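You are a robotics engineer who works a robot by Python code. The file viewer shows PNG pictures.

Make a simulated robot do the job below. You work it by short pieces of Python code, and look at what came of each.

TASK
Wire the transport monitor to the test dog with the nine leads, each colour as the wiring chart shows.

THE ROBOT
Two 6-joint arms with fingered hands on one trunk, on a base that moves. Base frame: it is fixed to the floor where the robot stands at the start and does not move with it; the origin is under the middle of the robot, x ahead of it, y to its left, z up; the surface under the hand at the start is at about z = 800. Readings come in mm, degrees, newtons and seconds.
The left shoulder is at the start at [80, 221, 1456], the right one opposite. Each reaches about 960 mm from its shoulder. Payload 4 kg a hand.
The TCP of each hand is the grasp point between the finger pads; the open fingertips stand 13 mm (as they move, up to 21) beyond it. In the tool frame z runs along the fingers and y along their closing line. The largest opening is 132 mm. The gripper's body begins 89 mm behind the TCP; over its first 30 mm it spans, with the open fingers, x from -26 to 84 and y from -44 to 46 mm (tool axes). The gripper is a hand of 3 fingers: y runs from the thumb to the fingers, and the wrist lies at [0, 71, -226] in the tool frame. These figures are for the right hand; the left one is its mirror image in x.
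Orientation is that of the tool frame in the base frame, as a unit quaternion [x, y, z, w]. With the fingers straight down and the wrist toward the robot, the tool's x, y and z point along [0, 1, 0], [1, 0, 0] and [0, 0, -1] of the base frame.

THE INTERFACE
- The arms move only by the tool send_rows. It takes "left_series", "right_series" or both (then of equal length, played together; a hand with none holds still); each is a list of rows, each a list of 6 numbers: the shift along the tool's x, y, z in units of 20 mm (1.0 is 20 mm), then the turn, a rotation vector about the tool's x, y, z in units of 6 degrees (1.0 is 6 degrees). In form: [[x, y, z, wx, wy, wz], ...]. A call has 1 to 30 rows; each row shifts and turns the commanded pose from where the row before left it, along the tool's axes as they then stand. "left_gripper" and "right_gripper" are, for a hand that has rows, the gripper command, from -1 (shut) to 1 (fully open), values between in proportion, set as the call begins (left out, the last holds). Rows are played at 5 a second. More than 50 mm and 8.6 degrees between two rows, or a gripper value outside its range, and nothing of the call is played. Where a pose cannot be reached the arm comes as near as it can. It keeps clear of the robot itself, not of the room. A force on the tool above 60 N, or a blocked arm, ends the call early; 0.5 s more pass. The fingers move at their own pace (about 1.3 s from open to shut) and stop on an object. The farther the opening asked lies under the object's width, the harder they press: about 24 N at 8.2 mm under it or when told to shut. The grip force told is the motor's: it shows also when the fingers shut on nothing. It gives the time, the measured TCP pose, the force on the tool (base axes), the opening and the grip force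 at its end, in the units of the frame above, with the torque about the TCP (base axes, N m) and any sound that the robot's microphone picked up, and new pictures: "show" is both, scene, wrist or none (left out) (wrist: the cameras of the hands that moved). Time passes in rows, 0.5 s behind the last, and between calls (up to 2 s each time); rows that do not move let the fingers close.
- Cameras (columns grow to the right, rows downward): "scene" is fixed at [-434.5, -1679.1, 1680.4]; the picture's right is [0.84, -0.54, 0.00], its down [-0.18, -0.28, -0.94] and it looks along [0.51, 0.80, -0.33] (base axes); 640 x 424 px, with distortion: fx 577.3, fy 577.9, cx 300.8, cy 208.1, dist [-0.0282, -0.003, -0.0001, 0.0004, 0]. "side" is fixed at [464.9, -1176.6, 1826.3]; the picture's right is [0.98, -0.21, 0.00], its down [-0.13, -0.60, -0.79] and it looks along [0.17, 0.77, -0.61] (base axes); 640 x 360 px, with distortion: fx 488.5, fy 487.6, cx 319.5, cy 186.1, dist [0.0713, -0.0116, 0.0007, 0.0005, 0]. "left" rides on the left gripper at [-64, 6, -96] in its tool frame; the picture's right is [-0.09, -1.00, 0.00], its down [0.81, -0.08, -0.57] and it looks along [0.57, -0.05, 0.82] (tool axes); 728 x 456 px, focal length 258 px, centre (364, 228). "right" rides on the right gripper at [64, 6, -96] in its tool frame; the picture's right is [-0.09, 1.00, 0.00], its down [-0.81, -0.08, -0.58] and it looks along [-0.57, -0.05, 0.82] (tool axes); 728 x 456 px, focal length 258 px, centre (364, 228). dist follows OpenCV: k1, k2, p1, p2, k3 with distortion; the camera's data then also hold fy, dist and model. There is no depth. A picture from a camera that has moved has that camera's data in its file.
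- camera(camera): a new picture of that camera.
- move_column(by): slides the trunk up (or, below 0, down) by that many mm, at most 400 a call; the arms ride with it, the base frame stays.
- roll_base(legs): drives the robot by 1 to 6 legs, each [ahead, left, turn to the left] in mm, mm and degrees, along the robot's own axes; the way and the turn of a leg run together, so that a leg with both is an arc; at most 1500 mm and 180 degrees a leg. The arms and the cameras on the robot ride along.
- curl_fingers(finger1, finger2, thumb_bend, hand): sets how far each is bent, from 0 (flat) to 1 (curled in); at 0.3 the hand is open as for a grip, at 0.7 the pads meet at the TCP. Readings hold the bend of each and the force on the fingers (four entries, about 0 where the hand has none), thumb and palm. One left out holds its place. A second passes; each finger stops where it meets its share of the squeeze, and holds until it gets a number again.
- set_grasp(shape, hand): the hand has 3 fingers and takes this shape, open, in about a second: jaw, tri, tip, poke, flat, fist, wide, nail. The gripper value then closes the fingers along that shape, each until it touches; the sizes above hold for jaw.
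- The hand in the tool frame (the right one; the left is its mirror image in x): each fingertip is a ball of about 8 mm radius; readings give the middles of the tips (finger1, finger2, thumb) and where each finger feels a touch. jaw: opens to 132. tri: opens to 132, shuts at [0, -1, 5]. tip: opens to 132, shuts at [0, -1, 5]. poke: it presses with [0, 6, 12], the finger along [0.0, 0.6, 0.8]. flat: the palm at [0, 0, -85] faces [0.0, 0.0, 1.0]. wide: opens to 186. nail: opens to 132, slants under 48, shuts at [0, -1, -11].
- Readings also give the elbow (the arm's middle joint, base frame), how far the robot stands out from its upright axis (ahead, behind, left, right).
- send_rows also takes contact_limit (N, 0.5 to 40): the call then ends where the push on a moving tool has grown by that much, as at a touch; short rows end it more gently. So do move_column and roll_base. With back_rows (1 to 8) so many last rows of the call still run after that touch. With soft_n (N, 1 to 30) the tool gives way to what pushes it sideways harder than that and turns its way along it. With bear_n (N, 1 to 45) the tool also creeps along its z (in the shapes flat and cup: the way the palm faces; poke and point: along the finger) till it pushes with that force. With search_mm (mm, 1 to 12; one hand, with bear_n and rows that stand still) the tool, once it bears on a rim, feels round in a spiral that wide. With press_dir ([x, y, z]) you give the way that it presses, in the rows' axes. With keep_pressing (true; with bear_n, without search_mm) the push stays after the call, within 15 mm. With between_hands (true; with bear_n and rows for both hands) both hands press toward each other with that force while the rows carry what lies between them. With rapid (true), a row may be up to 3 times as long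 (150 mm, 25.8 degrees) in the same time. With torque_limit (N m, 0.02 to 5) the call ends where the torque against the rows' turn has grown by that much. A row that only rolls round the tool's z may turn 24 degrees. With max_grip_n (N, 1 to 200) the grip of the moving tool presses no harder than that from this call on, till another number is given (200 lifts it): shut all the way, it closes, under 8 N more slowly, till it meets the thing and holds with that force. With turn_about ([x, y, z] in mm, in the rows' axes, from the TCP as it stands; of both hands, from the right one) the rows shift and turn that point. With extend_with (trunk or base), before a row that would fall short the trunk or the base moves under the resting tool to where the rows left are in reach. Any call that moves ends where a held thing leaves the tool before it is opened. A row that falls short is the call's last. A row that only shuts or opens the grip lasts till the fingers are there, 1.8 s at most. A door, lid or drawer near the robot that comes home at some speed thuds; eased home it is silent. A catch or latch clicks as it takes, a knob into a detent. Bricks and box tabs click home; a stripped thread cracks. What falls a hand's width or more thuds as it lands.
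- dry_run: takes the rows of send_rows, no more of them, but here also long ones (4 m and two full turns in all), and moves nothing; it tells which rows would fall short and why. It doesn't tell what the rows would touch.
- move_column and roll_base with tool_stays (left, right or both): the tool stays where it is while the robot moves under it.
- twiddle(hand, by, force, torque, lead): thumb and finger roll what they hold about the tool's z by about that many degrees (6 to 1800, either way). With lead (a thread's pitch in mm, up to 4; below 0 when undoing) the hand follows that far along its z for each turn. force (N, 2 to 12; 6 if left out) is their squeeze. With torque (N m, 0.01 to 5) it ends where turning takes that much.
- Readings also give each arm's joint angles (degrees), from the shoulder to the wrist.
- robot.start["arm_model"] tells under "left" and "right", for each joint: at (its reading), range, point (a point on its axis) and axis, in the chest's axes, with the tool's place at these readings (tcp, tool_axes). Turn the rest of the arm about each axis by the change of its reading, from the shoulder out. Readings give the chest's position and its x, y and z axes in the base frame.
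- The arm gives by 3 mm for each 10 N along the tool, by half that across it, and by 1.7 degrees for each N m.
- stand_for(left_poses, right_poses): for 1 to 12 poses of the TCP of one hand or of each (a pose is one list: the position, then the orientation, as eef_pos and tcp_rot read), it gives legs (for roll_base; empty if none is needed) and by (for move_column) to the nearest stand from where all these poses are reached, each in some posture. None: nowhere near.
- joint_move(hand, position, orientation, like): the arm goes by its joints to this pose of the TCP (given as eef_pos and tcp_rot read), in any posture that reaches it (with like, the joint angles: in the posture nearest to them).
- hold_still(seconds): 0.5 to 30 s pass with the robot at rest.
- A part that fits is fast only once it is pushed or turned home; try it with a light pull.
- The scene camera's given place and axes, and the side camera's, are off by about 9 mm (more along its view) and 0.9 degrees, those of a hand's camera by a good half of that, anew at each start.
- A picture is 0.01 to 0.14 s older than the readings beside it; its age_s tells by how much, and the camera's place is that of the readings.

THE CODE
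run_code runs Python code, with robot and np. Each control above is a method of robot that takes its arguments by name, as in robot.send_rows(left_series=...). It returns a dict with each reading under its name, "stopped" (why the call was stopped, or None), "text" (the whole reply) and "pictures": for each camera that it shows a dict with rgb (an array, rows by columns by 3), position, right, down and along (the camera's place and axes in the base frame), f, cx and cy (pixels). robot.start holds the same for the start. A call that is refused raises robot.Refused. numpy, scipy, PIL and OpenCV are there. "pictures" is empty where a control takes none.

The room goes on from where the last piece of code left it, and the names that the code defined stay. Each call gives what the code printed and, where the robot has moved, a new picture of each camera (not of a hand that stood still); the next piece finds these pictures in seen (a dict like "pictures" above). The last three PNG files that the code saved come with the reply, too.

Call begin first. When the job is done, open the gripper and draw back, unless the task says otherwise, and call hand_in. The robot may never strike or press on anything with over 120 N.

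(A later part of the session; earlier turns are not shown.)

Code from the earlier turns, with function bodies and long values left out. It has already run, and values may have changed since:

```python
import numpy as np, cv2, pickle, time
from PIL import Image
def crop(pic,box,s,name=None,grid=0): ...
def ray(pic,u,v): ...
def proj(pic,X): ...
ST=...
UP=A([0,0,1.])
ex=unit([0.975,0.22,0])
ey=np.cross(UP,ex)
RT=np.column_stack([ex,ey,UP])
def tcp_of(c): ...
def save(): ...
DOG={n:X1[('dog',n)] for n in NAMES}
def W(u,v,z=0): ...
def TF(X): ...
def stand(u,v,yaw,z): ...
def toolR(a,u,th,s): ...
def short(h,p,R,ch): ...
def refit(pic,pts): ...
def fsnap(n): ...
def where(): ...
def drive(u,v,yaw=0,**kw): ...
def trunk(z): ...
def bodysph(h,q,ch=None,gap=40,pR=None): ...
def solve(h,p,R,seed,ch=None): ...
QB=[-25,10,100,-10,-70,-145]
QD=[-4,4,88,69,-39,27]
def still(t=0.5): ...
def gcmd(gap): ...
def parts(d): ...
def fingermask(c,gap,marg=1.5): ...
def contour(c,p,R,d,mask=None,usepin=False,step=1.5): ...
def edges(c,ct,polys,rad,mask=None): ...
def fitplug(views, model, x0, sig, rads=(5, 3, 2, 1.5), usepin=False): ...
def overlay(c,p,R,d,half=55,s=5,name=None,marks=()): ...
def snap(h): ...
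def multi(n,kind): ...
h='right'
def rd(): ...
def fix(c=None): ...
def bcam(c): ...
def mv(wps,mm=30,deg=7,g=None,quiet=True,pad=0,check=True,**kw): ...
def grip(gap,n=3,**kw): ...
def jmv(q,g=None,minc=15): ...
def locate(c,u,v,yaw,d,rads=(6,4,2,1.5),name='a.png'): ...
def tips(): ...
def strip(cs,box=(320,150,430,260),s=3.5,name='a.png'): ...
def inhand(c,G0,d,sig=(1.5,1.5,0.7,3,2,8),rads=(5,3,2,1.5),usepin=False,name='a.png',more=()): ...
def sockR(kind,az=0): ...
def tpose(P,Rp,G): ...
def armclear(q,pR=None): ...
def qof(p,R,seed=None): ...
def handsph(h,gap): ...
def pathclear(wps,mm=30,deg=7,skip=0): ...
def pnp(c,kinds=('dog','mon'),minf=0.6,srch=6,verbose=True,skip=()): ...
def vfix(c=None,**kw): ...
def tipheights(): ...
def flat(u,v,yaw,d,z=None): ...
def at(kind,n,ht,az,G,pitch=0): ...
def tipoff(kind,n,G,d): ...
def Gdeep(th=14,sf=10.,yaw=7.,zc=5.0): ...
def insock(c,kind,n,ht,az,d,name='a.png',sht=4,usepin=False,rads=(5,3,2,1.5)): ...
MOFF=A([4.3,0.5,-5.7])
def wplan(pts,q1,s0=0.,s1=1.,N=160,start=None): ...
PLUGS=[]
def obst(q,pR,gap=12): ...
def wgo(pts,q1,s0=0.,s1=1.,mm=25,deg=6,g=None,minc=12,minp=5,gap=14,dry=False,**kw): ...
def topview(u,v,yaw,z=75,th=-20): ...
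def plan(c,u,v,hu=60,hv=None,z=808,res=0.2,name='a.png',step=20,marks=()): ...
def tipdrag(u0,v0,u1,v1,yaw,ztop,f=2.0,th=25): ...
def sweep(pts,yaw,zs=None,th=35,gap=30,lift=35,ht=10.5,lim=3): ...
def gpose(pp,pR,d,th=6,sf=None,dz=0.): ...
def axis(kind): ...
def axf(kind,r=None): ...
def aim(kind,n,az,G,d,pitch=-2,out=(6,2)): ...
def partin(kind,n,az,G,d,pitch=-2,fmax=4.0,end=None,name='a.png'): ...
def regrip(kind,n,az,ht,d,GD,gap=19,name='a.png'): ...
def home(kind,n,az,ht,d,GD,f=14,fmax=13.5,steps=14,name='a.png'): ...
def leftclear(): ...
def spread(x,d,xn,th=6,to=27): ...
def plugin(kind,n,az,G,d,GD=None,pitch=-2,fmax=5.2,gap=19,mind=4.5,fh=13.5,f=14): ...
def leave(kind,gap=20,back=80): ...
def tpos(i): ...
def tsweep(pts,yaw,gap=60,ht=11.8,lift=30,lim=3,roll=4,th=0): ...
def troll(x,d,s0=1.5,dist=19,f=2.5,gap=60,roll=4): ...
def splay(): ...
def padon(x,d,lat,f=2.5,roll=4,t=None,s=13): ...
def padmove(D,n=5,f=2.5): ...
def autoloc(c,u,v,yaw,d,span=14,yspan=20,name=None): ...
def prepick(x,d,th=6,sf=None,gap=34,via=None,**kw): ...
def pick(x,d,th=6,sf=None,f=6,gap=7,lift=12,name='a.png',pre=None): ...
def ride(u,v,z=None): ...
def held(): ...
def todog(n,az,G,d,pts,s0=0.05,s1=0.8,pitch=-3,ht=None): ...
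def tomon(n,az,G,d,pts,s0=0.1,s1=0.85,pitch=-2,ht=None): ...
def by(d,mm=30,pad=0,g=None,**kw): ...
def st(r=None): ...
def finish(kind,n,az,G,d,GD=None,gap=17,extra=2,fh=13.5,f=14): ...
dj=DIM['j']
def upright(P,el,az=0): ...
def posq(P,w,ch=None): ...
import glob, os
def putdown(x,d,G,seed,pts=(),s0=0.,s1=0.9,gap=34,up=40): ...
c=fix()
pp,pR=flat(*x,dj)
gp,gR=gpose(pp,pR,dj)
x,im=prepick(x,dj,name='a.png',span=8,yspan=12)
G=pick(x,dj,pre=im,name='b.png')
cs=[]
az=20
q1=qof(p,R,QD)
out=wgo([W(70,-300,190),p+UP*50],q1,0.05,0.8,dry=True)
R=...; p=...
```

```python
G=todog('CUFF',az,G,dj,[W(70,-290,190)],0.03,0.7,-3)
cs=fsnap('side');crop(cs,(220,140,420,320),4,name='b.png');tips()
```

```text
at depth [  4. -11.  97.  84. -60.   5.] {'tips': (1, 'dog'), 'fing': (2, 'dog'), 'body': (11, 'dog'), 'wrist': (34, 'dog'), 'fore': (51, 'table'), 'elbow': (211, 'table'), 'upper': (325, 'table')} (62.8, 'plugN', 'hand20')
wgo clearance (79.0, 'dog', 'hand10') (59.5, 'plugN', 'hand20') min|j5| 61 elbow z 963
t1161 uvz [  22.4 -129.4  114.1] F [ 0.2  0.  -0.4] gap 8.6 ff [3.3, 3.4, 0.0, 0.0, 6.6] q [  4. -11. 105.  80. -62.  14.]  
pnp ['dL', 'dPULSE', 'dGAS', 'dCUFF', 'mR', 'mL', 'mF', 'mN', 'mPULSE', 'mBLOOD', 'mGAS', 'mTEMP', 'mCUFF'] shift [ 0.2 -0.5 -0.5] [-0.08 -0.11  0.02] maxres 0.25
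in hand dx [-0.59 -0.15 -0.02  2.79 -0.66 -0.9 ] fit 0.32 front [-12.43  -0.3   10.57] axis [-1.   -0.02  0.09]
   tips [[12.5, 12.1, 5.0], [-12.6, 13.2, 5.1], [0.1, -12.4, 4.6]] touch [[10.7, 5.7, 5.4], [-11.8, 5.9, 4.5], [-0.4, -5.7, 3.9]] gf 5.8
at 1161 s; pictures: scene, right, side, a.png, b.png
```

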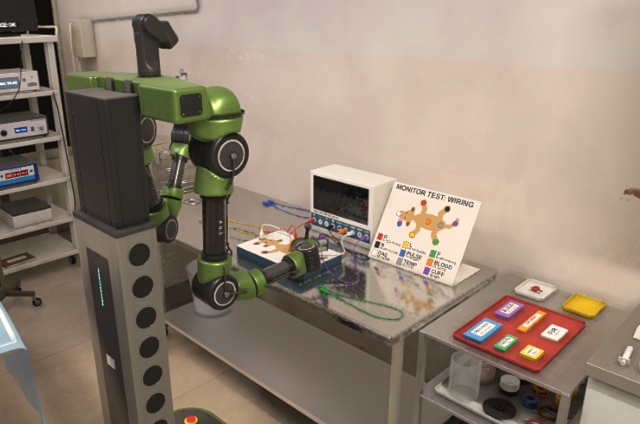

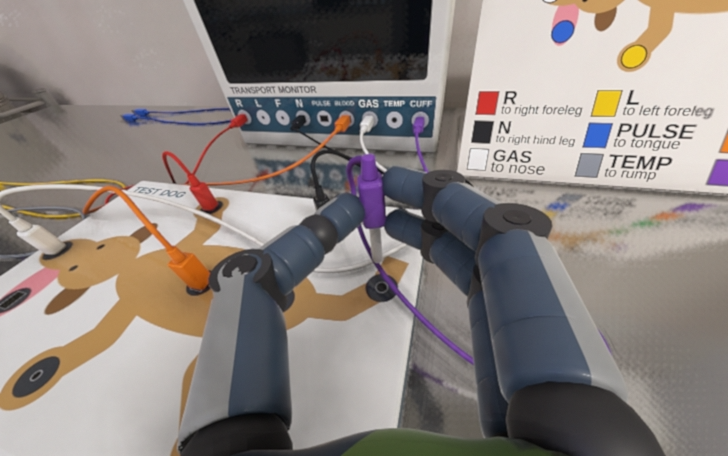

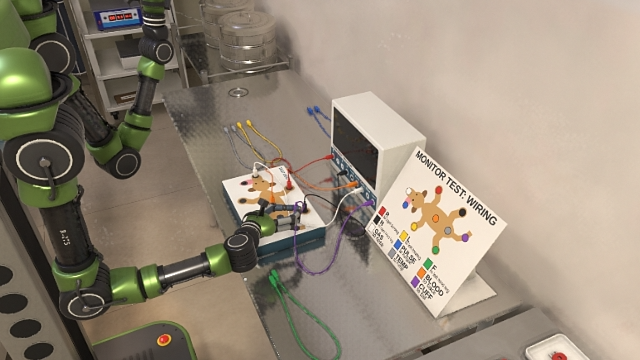

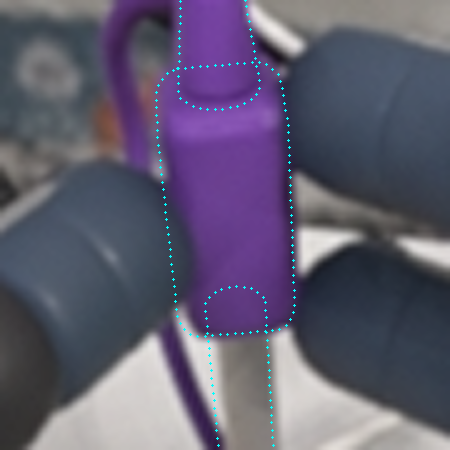

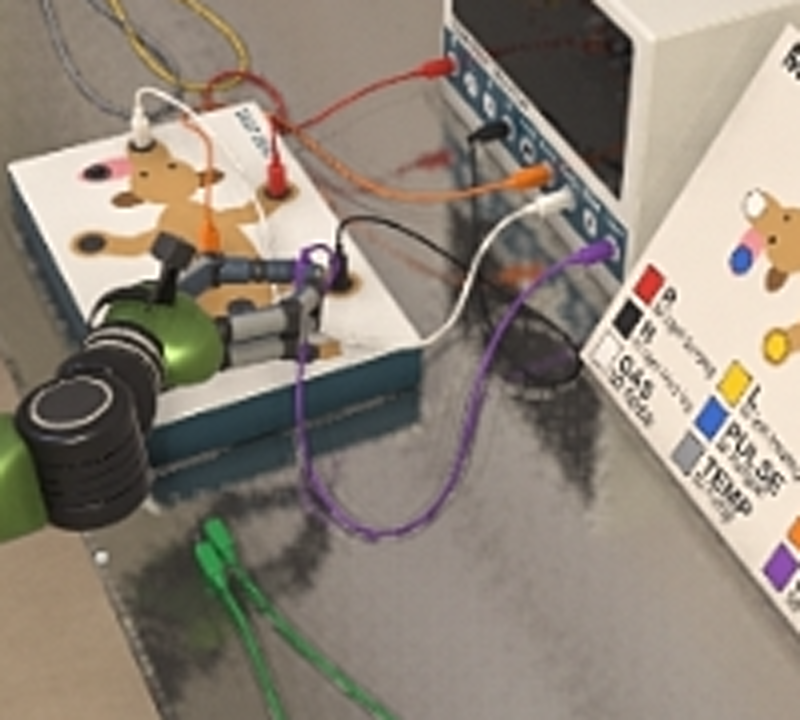

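```python
cs=[snap(h)]
for o in(14,4):
    mv(at('dog','CUFF',dj['pl']+o,az,G,-3),mm=5,pad=3);cs.append(vfix(verbose=False))
strip(cs,(320,140,450,320),3);st();os.remove('b.png')
```

```text
t1163 uvz [  22.7 -132.    90.3] F [ 0.1  0.3 -0.5] gap 8.6 ff [3.2, 3.4, 0.0, 0.0, 6.7] q [  6. -10. 100.  83. -65.   7.]
at 1163 s; pictures: scene, right, side, a.png
```

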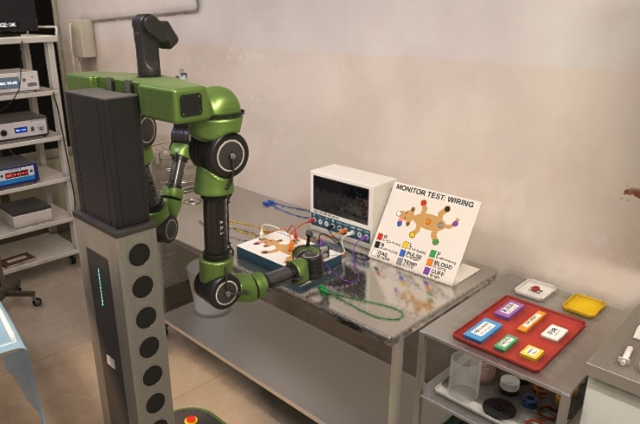

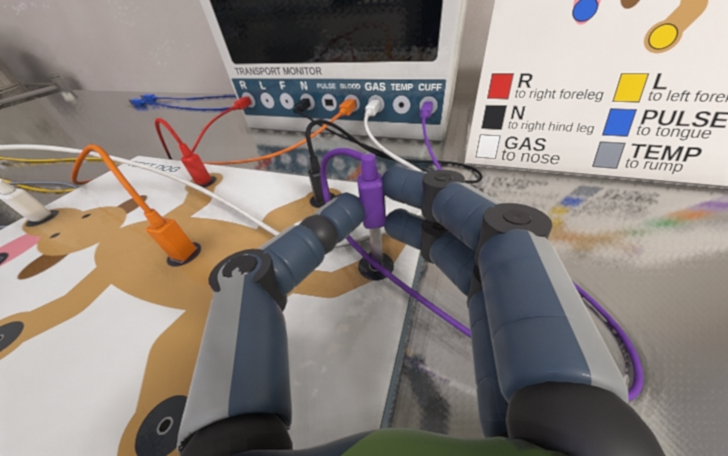

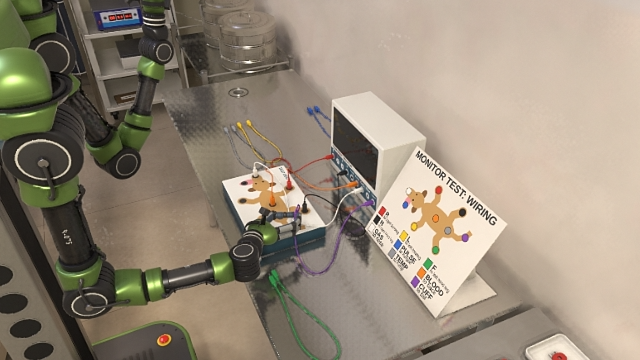

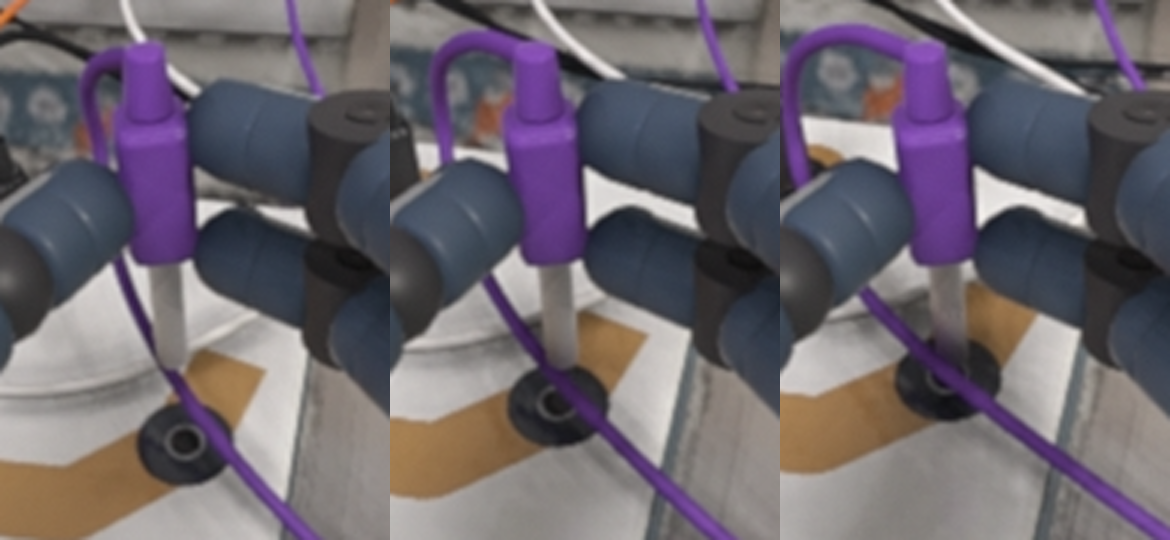

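```python
cs_=fsnap('side');sc=fsnap('scene');cw=cs[-1]
a=crop(cs_,(275,195,325,255),10);b=crop(sc,(295,225,345,285),10)
# rays of the hand camera through cord points, drawn in the side picture
for (px,py),col in(((349,239),(255,0,0)),((375,264),(0,255,0)),((410,290),(0,0,255))):
    p,d=ray(cw,px,py)
    for t in range(80,170,10):
        X=p+d*t
        for im,cc,o in((a,cs_,(275,195)),(b,sc,(295,225))):
            q=(proj(cc,X)-o+.5)*10;cv2.circle(im,(int(q[0]),int(q[1])),2,col,-1)
            if t%20==0:cv2.putText(im,str(t),(int(q[0])-10,int(q[1])-5),0,0.35,col,1)
    print([TF(p+d*t).round(0).tolist() for t in(100,120,140)])
for im,cc,o in((a,cs_,(275,195)),(b,sc,(295,225))):
    q=(proj(cc,DOG['CUFF'])-o+.5)*10;cv2.drawMarker(im,(int(q[0]),int(q[1])),(255,255,0),cv2.MARKER_CROSS,12,1)
Image.fromarray(np.hstack([a,b])).save('a.png')
```

```text
[[-2.0, -131.0, 97.0], [10.0, -124.0, 83.0], [23.0, -118.0, 69.0]]
[[-6.0, -142.0, 90.0], [6.0, -138.0, 74.0], [17.0, -133.0, 59.0]]
[[-10.0, -156.0, 85.0], [0.0, -155.0, 68.0], [11.0, -154.0, 51.0]]
at 1163 s; pictures: a.png
```

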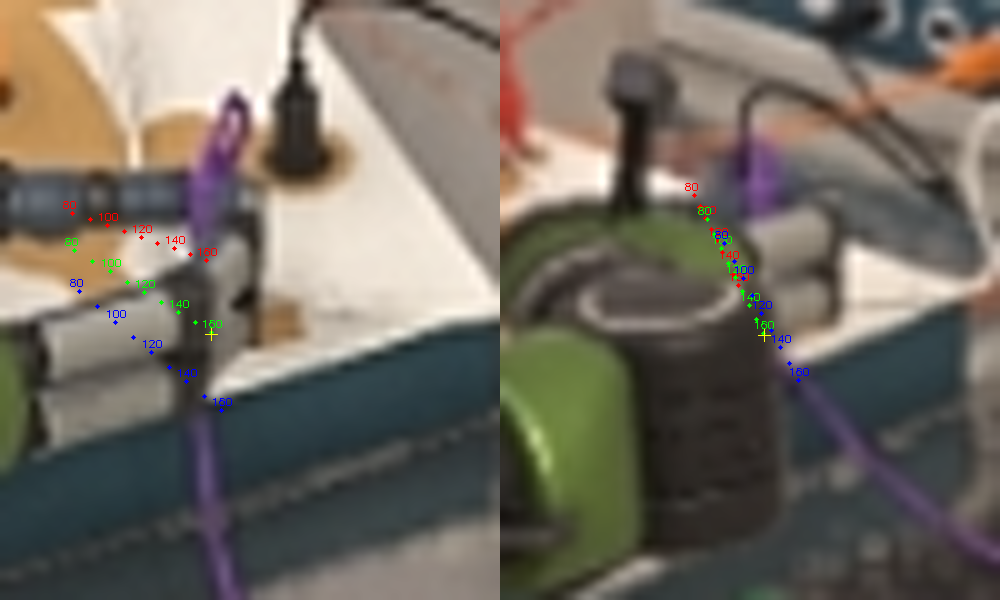

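```python
p0,R0=at('dog','CUFF',dj['pl']+4,az,G,-3);cs=[]
mv([(p0+UP*34,R0),(p0+UP*34-ex*35-ey*5,R0),(p0+UP*1-ex*35-ey*5,R0)],mm=8,pad=3);cs.append(snap(h))
mv((p0+UP*1+ex*18-ey*5,R0),mm=5,pad=3);cs.append(snap(h))
mv((p0,R0),mm=5,pad=3);cs.append(vfix(verbose=False));held();st()
strip(cs,(310,130,450,320),2.6)
```

```text
t1171 uvz [  21.5 -132.    91.4] F [-0.1  0.1 -0.1] gap 8.6 ff [3.3, 3.4, 0.0, 0.0, 6.6] q [  6. -10. 100.  83. -65.   7.]
at 1171 s; pictures: scene, side, a.png
```

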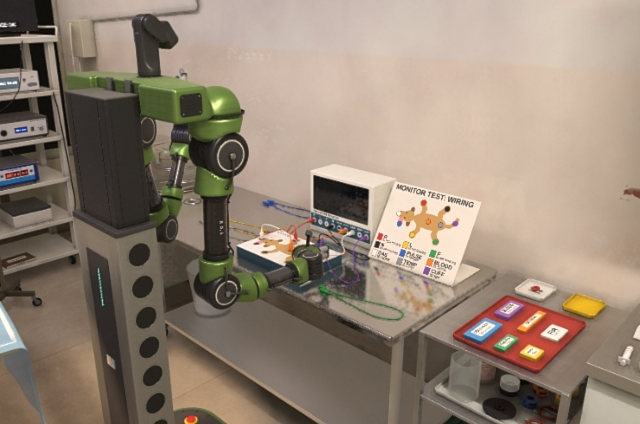

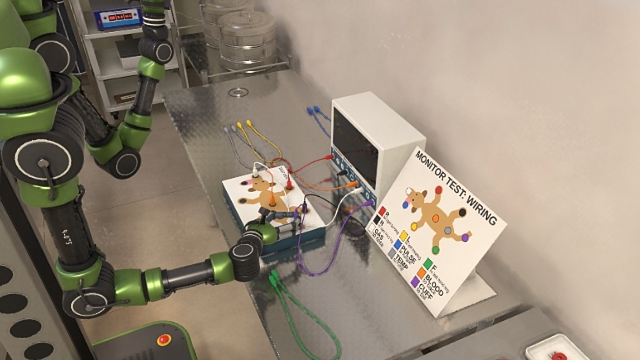

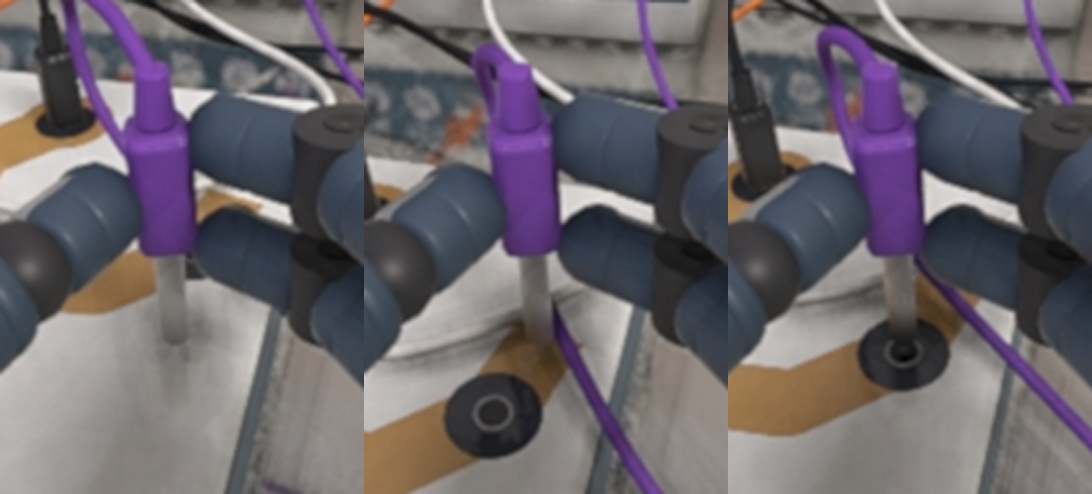

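```python
G,_=inhand(cs[-1],G,dj,sig=(1,1.5,0.5,3,1.5,4),usepin=True,name=None)
def home2(kind,n,az,ht,d,GD,**kw):return _home(kind,n,az,ht,d,GD,**dict(dict(steps=17),**kw))
if '_home' not in globals():_home=home;home=home2
res=plugin('dog','CUFF',az,G,dj,pitch=-2,fmax=4.2);print(res)
```

```text
in hand dx [-0.27  0.    0.15  2.17 -0.85  0.7 ] fit 0.31 front [-12.2   -0.07  10.13] axis [-1.   -0.01  0.07]
tip [0.  0.1 2.1]
in hand dx [-0.27  0.12 -0.09 -1.12 -0.49 -1.42] fit 0.34 front [-11.93  -0.4   10.05] axis [-1.   -0.03  0.06]
forces [-0.2, -0.0, 0.1, 0.2, 2.6, 5.7] tip [ -0.6   0.2 -11.1] 
t1179 uvz [  21.6 -133.8   74.7] F [-2.2  0.1  5.7] gap 8.6 ff [3.4, 3.2, 0.0, 0.2, 7.7] q [  8.  -8.  94.  87. -69.  -0.]  
in socket: stands out 17.7 roll,pitch,yaw [ 0.06 -0.7  -0.87] fit 0.28
t1186 uvz [  24.  -132.4   82.9] F [-0.  -0.1 -0. ] gap 8.4 ff [5.7, 7.1, 0.1, 0.0, 13.5] q [  6.  -9. 102.  72. -69.  14.]  
forces [2.7, 3.5, 3.6, 6.2, 7.5, 9.8, 9.8, 8.7, 9.2, 9.3, '9.2*', 11.7] heard: snap
t1197 uvz [  25.5 -132.4   64.8] F [-2.   1.6 11.7] gap 8.4 ff [6.8, 6.7, 0.1, 0.0, 15.3] q [  6.  -8.  99.  74. -68.  10.]  
in socket: stands out 0.8 roll,pitch,yaw [-0.84 -0.65 -1.24] fit 0.27
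t1199 uvz [  24.5 -131.1   65.7] F [-1.4  2.7  0.7] gap 8.4 ff [5.3, 6.6, 0.0, 0.1, 14.9] q [  6.  -8.  99.  73. -68.  11.]  
('heard: snap', array([ 0.8 , -0.84, -0.65, -1.24,  0.27,  0.01]))
at 1199 s; pictures: scene, right, side, a.png
```

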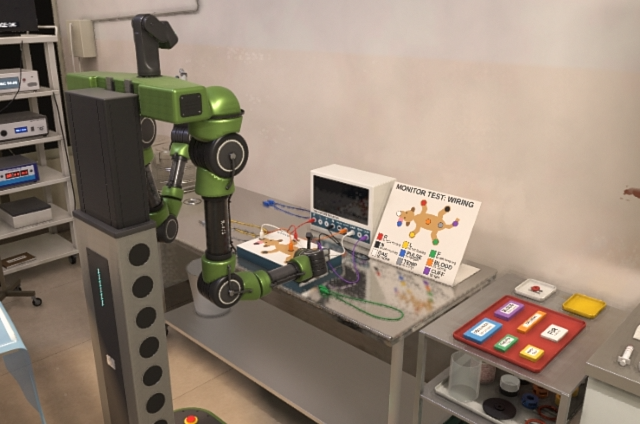

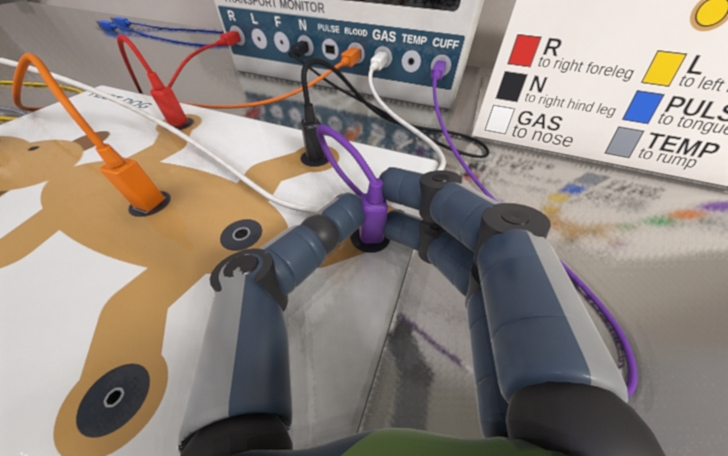

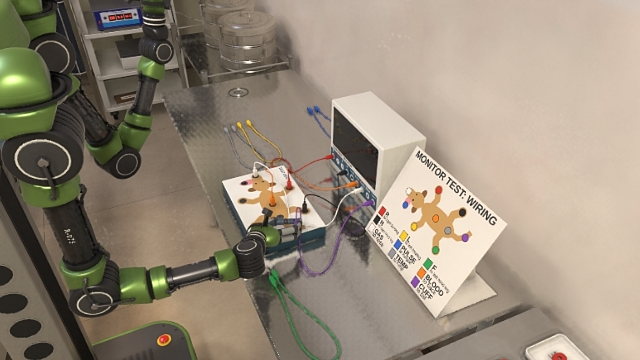

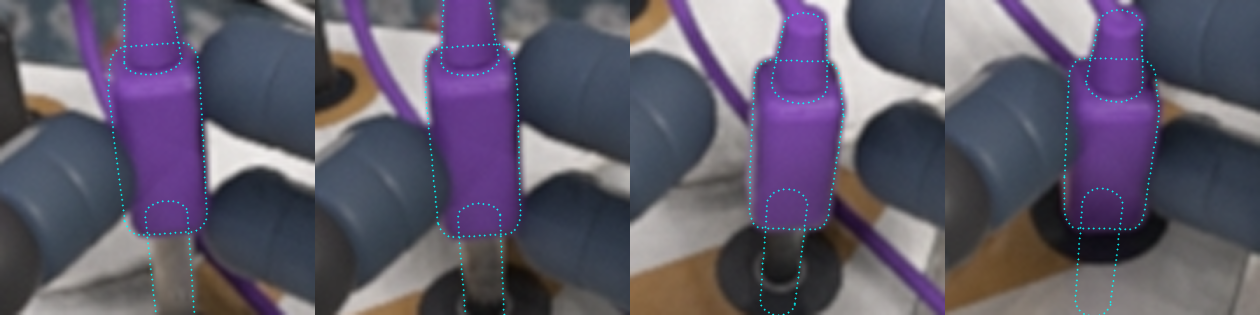

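```python
leave('dog');PLUGS.append('CUFF');st()
cA=snap(h)
q1=qof(*topview(20,-50,0,260,-10),[-25,10,120,-10,-85,-145]) if False else posq(W(20,-30,270),(-15,-85,-135))[0];print(q1.round(0))
wgo([ST.B[0]+UP*90],q1,0.25,1.0,g=gcmd(34),gap=34);st()
ride(-519,470,1380);st()
q1=qof(*topview(45,530,0,80,-10),QB);print(q1.round(0));wgo([],q1,gap=34)
c=fix();plan(c,50,540,70,name='a.png');Image.fromarray(cA['rgb']).save('b.png')
```

```text
t1203 uvz [ -26.7 -150.   140.1] F [-0.3  0.1 -0.4] gap 20.2 ff [0.0, 0.0, 0.0, 0.1, 0.0] q [ 10. -16. 118.  70. -76.  21.]  
[ -22.   18.  126.  -15.  -85. -135.]
wgo clearance (99.9, 'dog', 'hand10') (44.2, 'plugCUFF', 'hand0') min|j5| 76 elbow z 963
t1212 uvz [ 18.8 -30.7 269.8] F [0.1 0.1 0.2] gap 33.4 ff [0.1, 0.0, 0.0, 0.1, 0.0] q [ -22.   17.  127.  -15.  -84. -135.]  
base [-521.75  468.63    0.18]  
t1217 uvz [ 60.9 458.  307.9] F [-0.  -0.2 -0.3] gap 33.4 ff [0.0, 0.0, 0.1, 0.0, 0.0] q [ -22.   17.  127.  -15.  -84. -135.]  
[ -38.   23.   83.  -31.  -79. -147.]
wgo clearance (85.2, 'table', 'hand10') (256.5, 'plugGAS', 'elbow43') min|j5| 79 elbow z 1027
at 1220 s; pictures: scene, right, left, side, a.png, b.png
```

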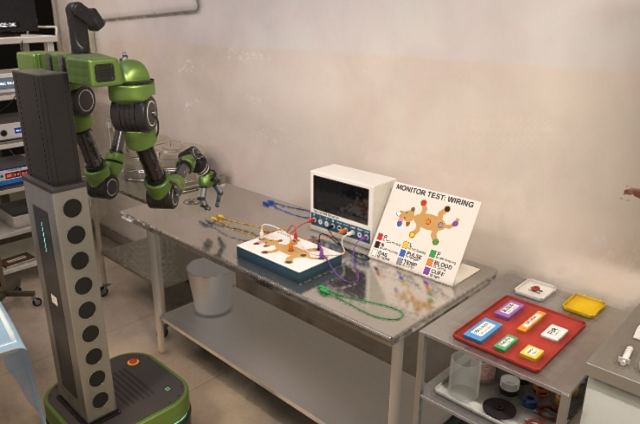

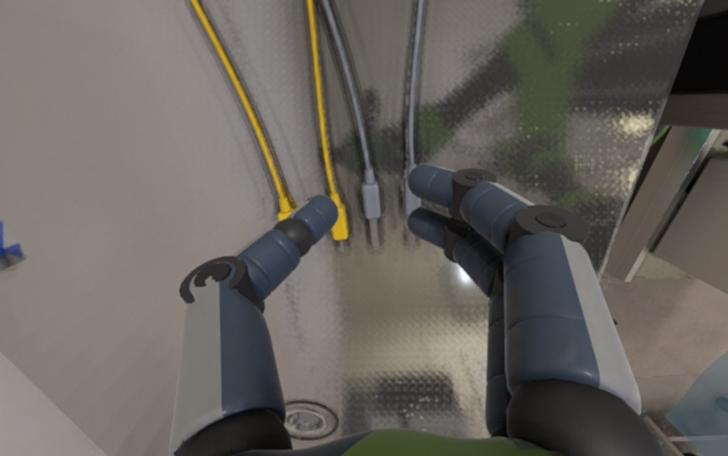

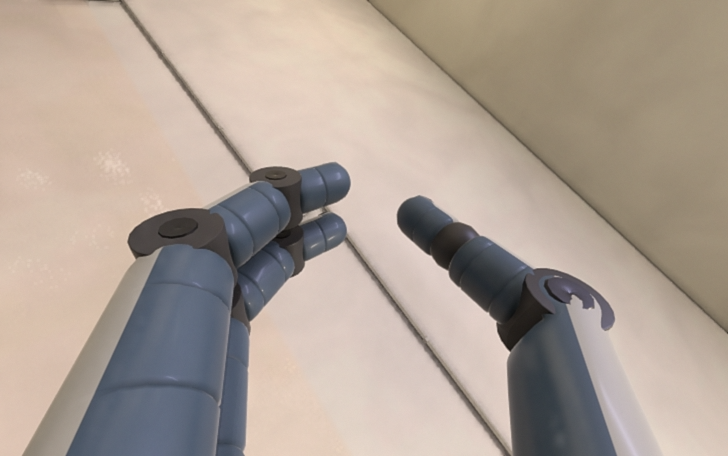

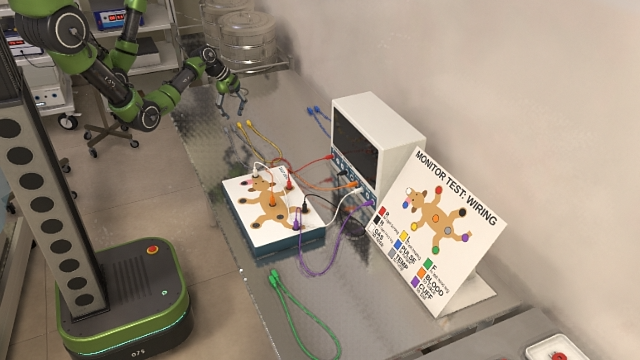

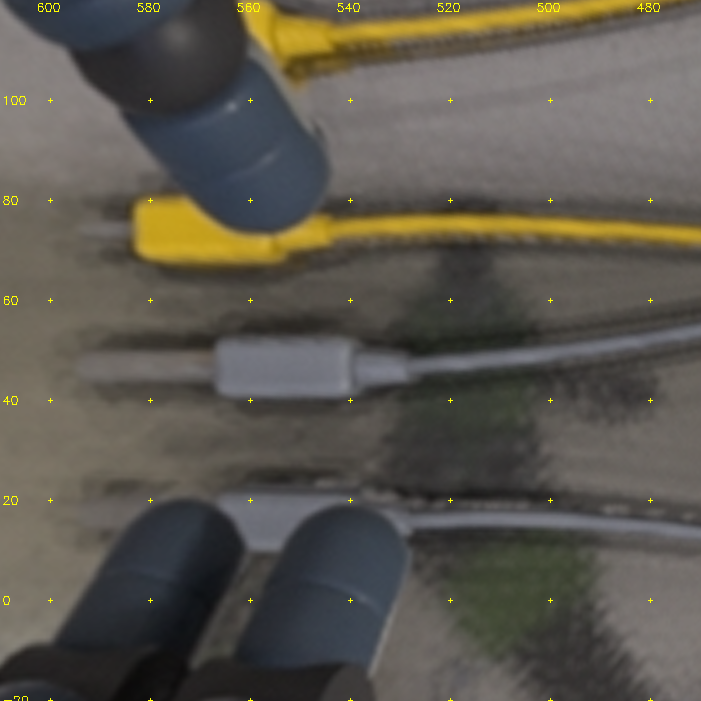

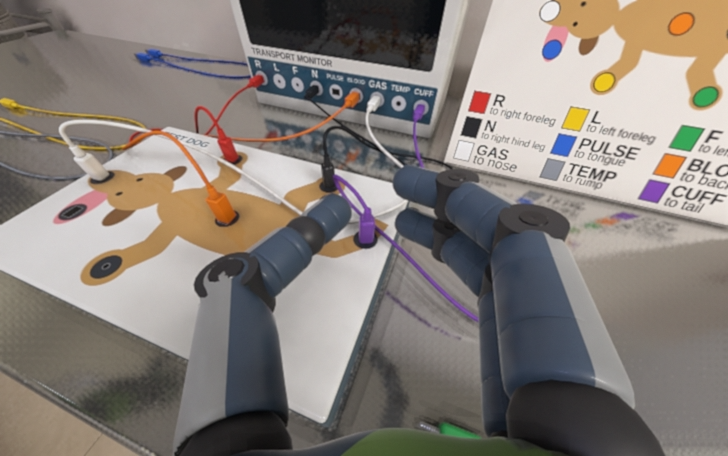

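```python
p0,R0=ST.B
q1=qof(*topview(70,400,0,150,-25),QB);print(q1.round(0));wgo([],q1,gap=34)
c=fix();plan(c,80,350,110,150,z=802,res=0.3,step=50,name='a.png');os.remove('b.png')
```

```text
[ -29.   22.   94.  -37.  -87. -167.]
wgo clearance (71.5, 'table', 'hand10') (213.5, 'plugGAS', 'hand0') min|j5| 79 elbow z 1044
at 1222 s; pictures: scene, right, side, a.png
```

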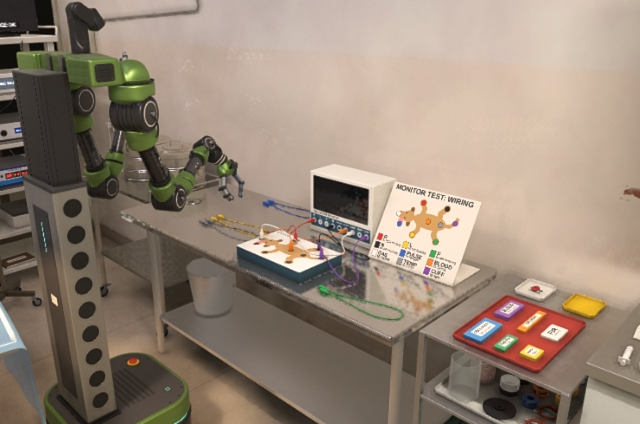

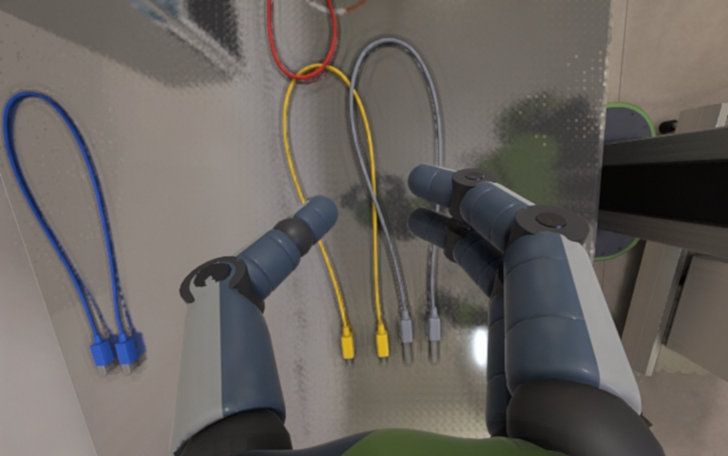

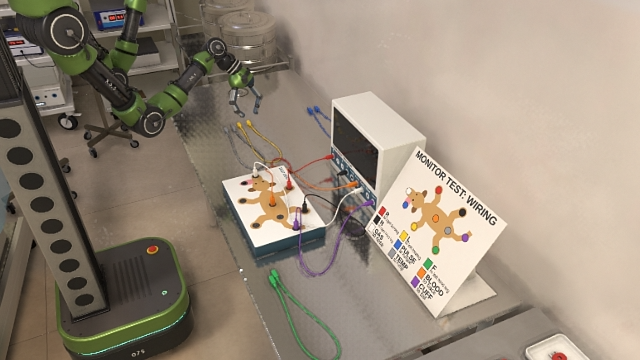

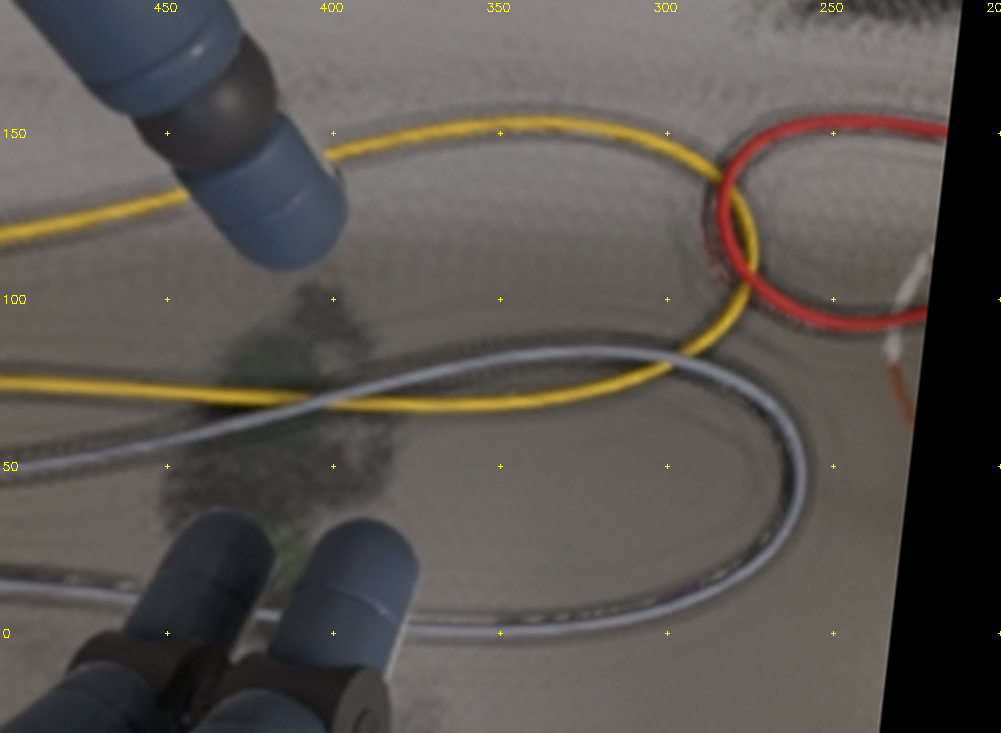

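```python
ST.name='TEMP';x=(46.5,567,0);pp,pR=flat(*x,dj);gp,gR=gpose(pp,pR,dj)
q1=qof(gp+UP*40,gR,QB);print(q1.round(0));wgo([],q1,gap=34)
x,im0=prepick(x,dj,name=None)
spread(x,dj,(x[0]+27.5,567,0))
x,im=prepick(x,dj,name=None);Image.fromarray(np.hstack([im0,im])).save('a.png')
```

```text
[ -34.   20.   84.  -17.  -70. -143.]
wgo clearance (48.4, 'table', 'hand20') (213.9, 'plugGAS', 'hand0') min|j5| 70 elbow z 1037
plug [ 45.75 567.09  -0.84] fit 0.39
plug [ 47.9  567.75  -1.34] fit 0.31
at 1230 s; pictures: scene, right, side, a.png
```

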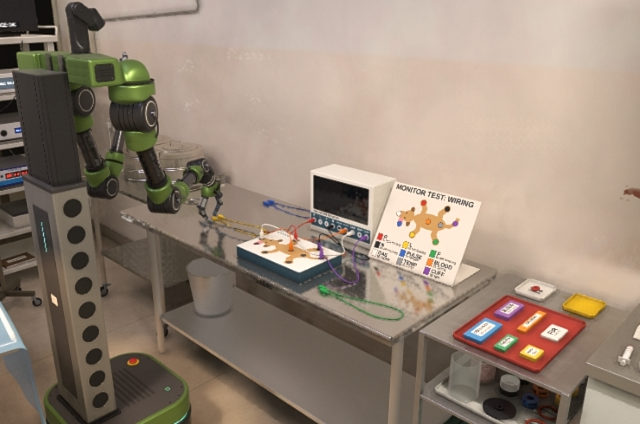

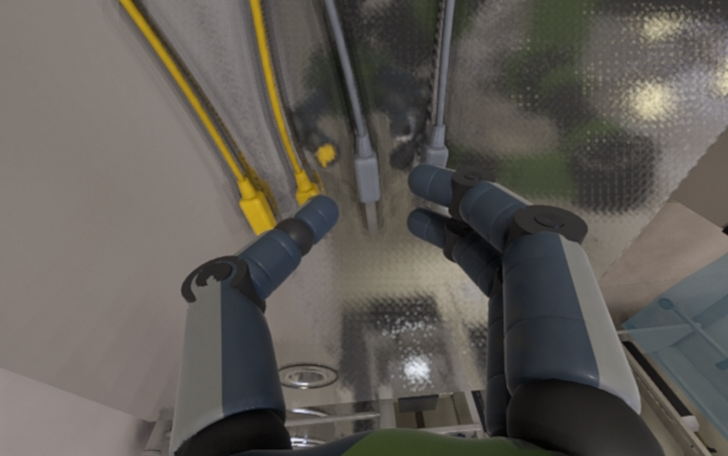

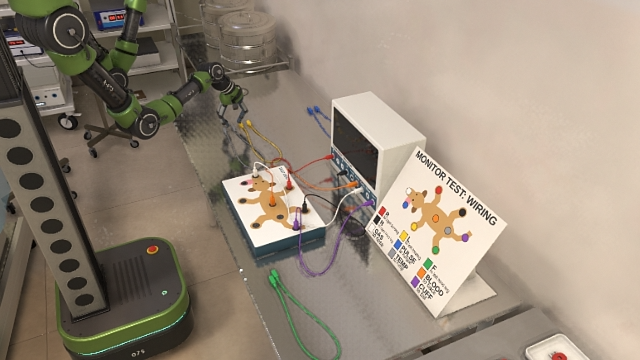

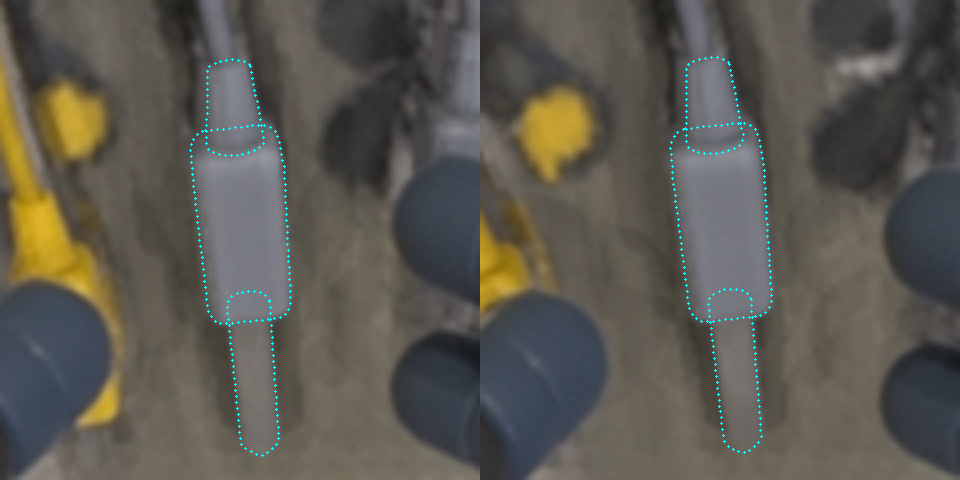

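```python
G=pick(x,dj,pre=im,name='a.png')
for ub,vb in((-565,40),(-565,110),(-590,60)):
    for az in(0,10,20):
        p2,R2=at('dog','TEMP',0,az,Gdeep());p3,R3=at('dog','TEMP',17,az,G,-2)
        ch=stand(ub,vb,0,1340);q=solve(h,p2-MOFF,R2,QD,ch);q3=solve(h,p3-MOFF,R3,QD,ch)
        print(ub,vb,az,q.round(0),q3.round(0),obst(q,(p2,R2),19),obst(q3,(p3,R3),19))
```

```text
t1234 uvz [ 47.1 554.4  14.3] F [ 0.1  1.  -0.1] gap 18.1 ff [0.0, 0.0, 0.1, 0.1, 0.2] q [ -34.   20.   78.  -19.  -64. -139.] STOP:touch 
touch 0.5 over plan
[0.9, 0.0, 0.0, 0.1, 1.5, 0.1] [[14.6, 20.0, 11.6], None, [5.5, -20.4, 15.0]]
in hand dx [ 0.37  0.2  -0.08 -0.04  0.01  0.04] fit 0.37 front [-12.74   0.03  11.08] axis [-0.99  0.    0.1 ]
t1238 uvz [ 46.  552.9  25.3] F [ 0.   0.  -0.4] gap 9.7 ff [3.0, 3.1, 0.0, 0.1, 6.0] q [ -34.   20.   80.  -19.  -65. -140.]  
   tips [[12.5, 12.0, 4.2], [-12.0, 11.3, 5.1], [0.1, -12.3, 3.9]] touch [[10.9, 6.1, 4.7], [-11.4, 6.6, 4.8], [-0.6, -7.7, 3.9]] gf 6.1
in hand dx [ 0.44  0.12 -0.03 -0.2   0.02 -0.57] fit 0.45 front [-13.18  -0.05  11.15] axis [-0.99 -0.01  0.1 ]
-565 40 0 [-10. -17. 107.  63. -35.  27.] [-12. -19. 105.  83. -26.   9.] (23.5, 'plugBLOOD', 'hand23') (23.6, 'plugBLOOD', 'hand23')
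-565 40 10 [ -1. -16. 106.  70. -52.  17.] [ -3. -17. 104.  84. -45.   6.] (28.6, 'plugBLOOD', 'hand22') (29.2, 'plugBLOOD', 'hand22')
-565 40 20 [  5. -12. 103.  73. -68.  11.] [  5. -14. 101.  84. -62.   5.] (25.6, 'plugCUFF', 'hand13') (28.2, 'plugCUFF', 'hand3')
-565 110 0 [  6. -18. 108.  70. -49.  18.] [  4. -19. 105.  85. -41.   6.] (23.5, 'plugBLOOD', 'hand23') (23.6, 'plugBLOOD', 'hand23')
-565 110 10 [ 13. -15. 105.  73. -65.  12.] [ 12. -16. 103.  84. -60.   5.] (28.6, 'plugBLOOD', 'hand22') (29.2, 'plugBLOOD', 'hand22')
-565 110 20 [ 18. -10. 101.  74. -80.   8.] [ 18. -12.  99.  84. -76.   4.] (25.6, 'plugCUFF', 'hand13') (28.2, 'plugCUFF', 'hand3')
-590 60 0 [ -5. -14. 105.  65. -39.  24.] [ -7. -15. 102.  83. -31.   9.] (23.5, 'plugBLOOD', 'hand23') (23.6, 'plugBLOOD', 'hand23')
-590 60 10 [  2. -12. 103.  71. -56.  16.] [  1. -14. 101.  84. -49.   7.] (28.6, 'plugBLOOD', 'hand22') (29.2, 'plugBLOOD', 'hand22')
-590 60 20 [  8.  -8.  99.  73. -71.  11.] [  8. -10.  97.  84. -66.   5.] (25.6, 'plugCUFF', 'hand13') (28.2, 'plugCUFF', 'hand3')
at 1238 s; pictures: scene, right, side, a.png
```

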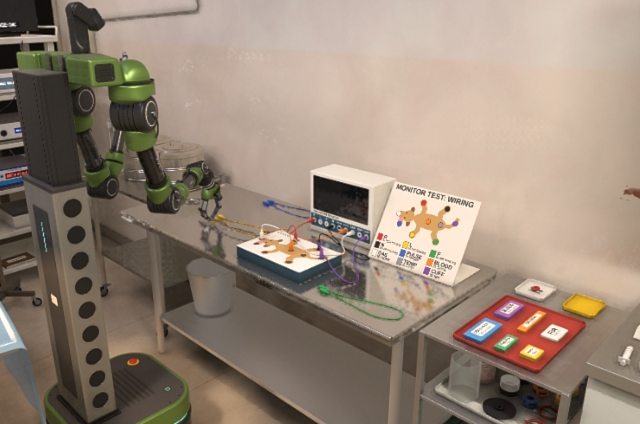

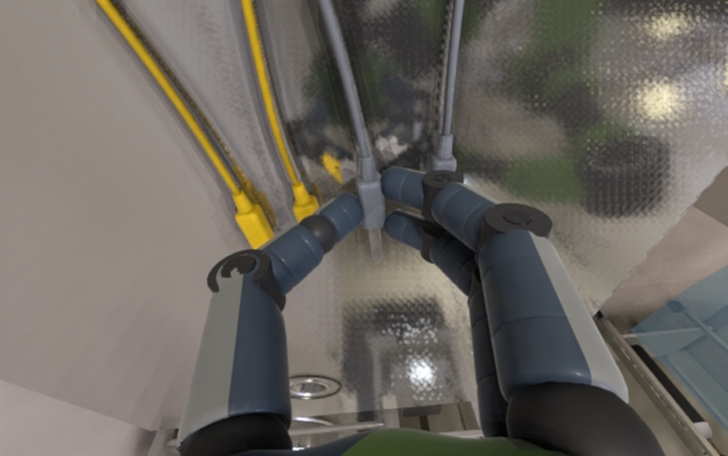

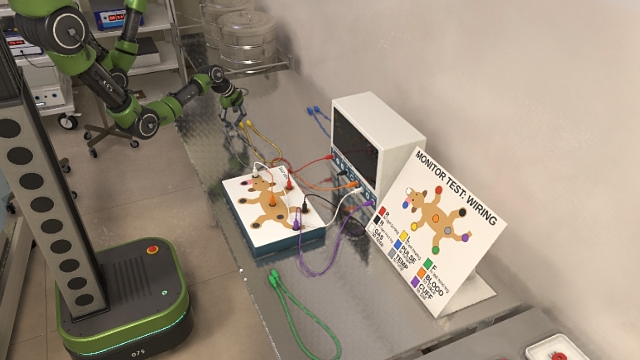

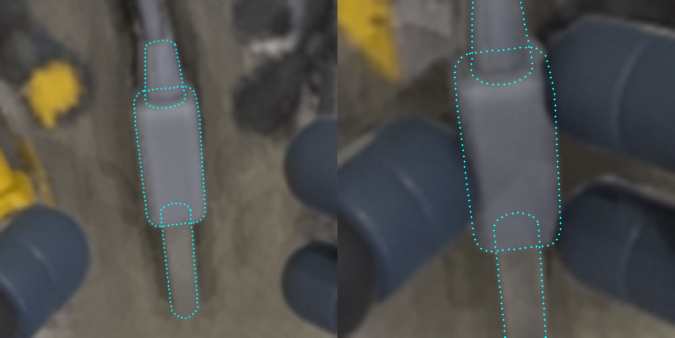

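```python
q1,e,R=posq(W(75,420,320),(0,-80,-95));print(q1.round(0),(R@G[1][:,0])@RT)
wgo([W(48,540,120)],q1,0.15,1.0,mm=15,deg=4);held();st()
ride(-570,110,1345);held();st()
cs_=fsnap('side');crop(cs_,(160,60,400,290),3.5,name='a.png')
```

```text
[ -9.   9. 130.   0. -80. -95.] [0.56 0.23 0.8 ]
wgo clearance (38.9, 'table', 'hand0') (209.7, 'plugGAS', 'hand34') min|j5| 65 elbow z 1013
t1243 uvz [ 73.1 421.  319.5] F [ 0.5  0.1 -0.1] gap 9.7 ff [2.9, 3.0, 0.0, 0.0, 6.0] q [ -9.   8. 130.  -0. -80. -95.]  
base [-571.52  108.56    0.08]  
t1247 uvz [ 22.   63.1 287.9] F [ 1.2 -0.3  0.3] gap 9.7 ff [3.0, 3.0, 0.0, 0.0, 6.1] q [ -9.   8. 130.  -0. -80. -95.]
at 1247 s; pictures: scene, right, left, side, a.png
```

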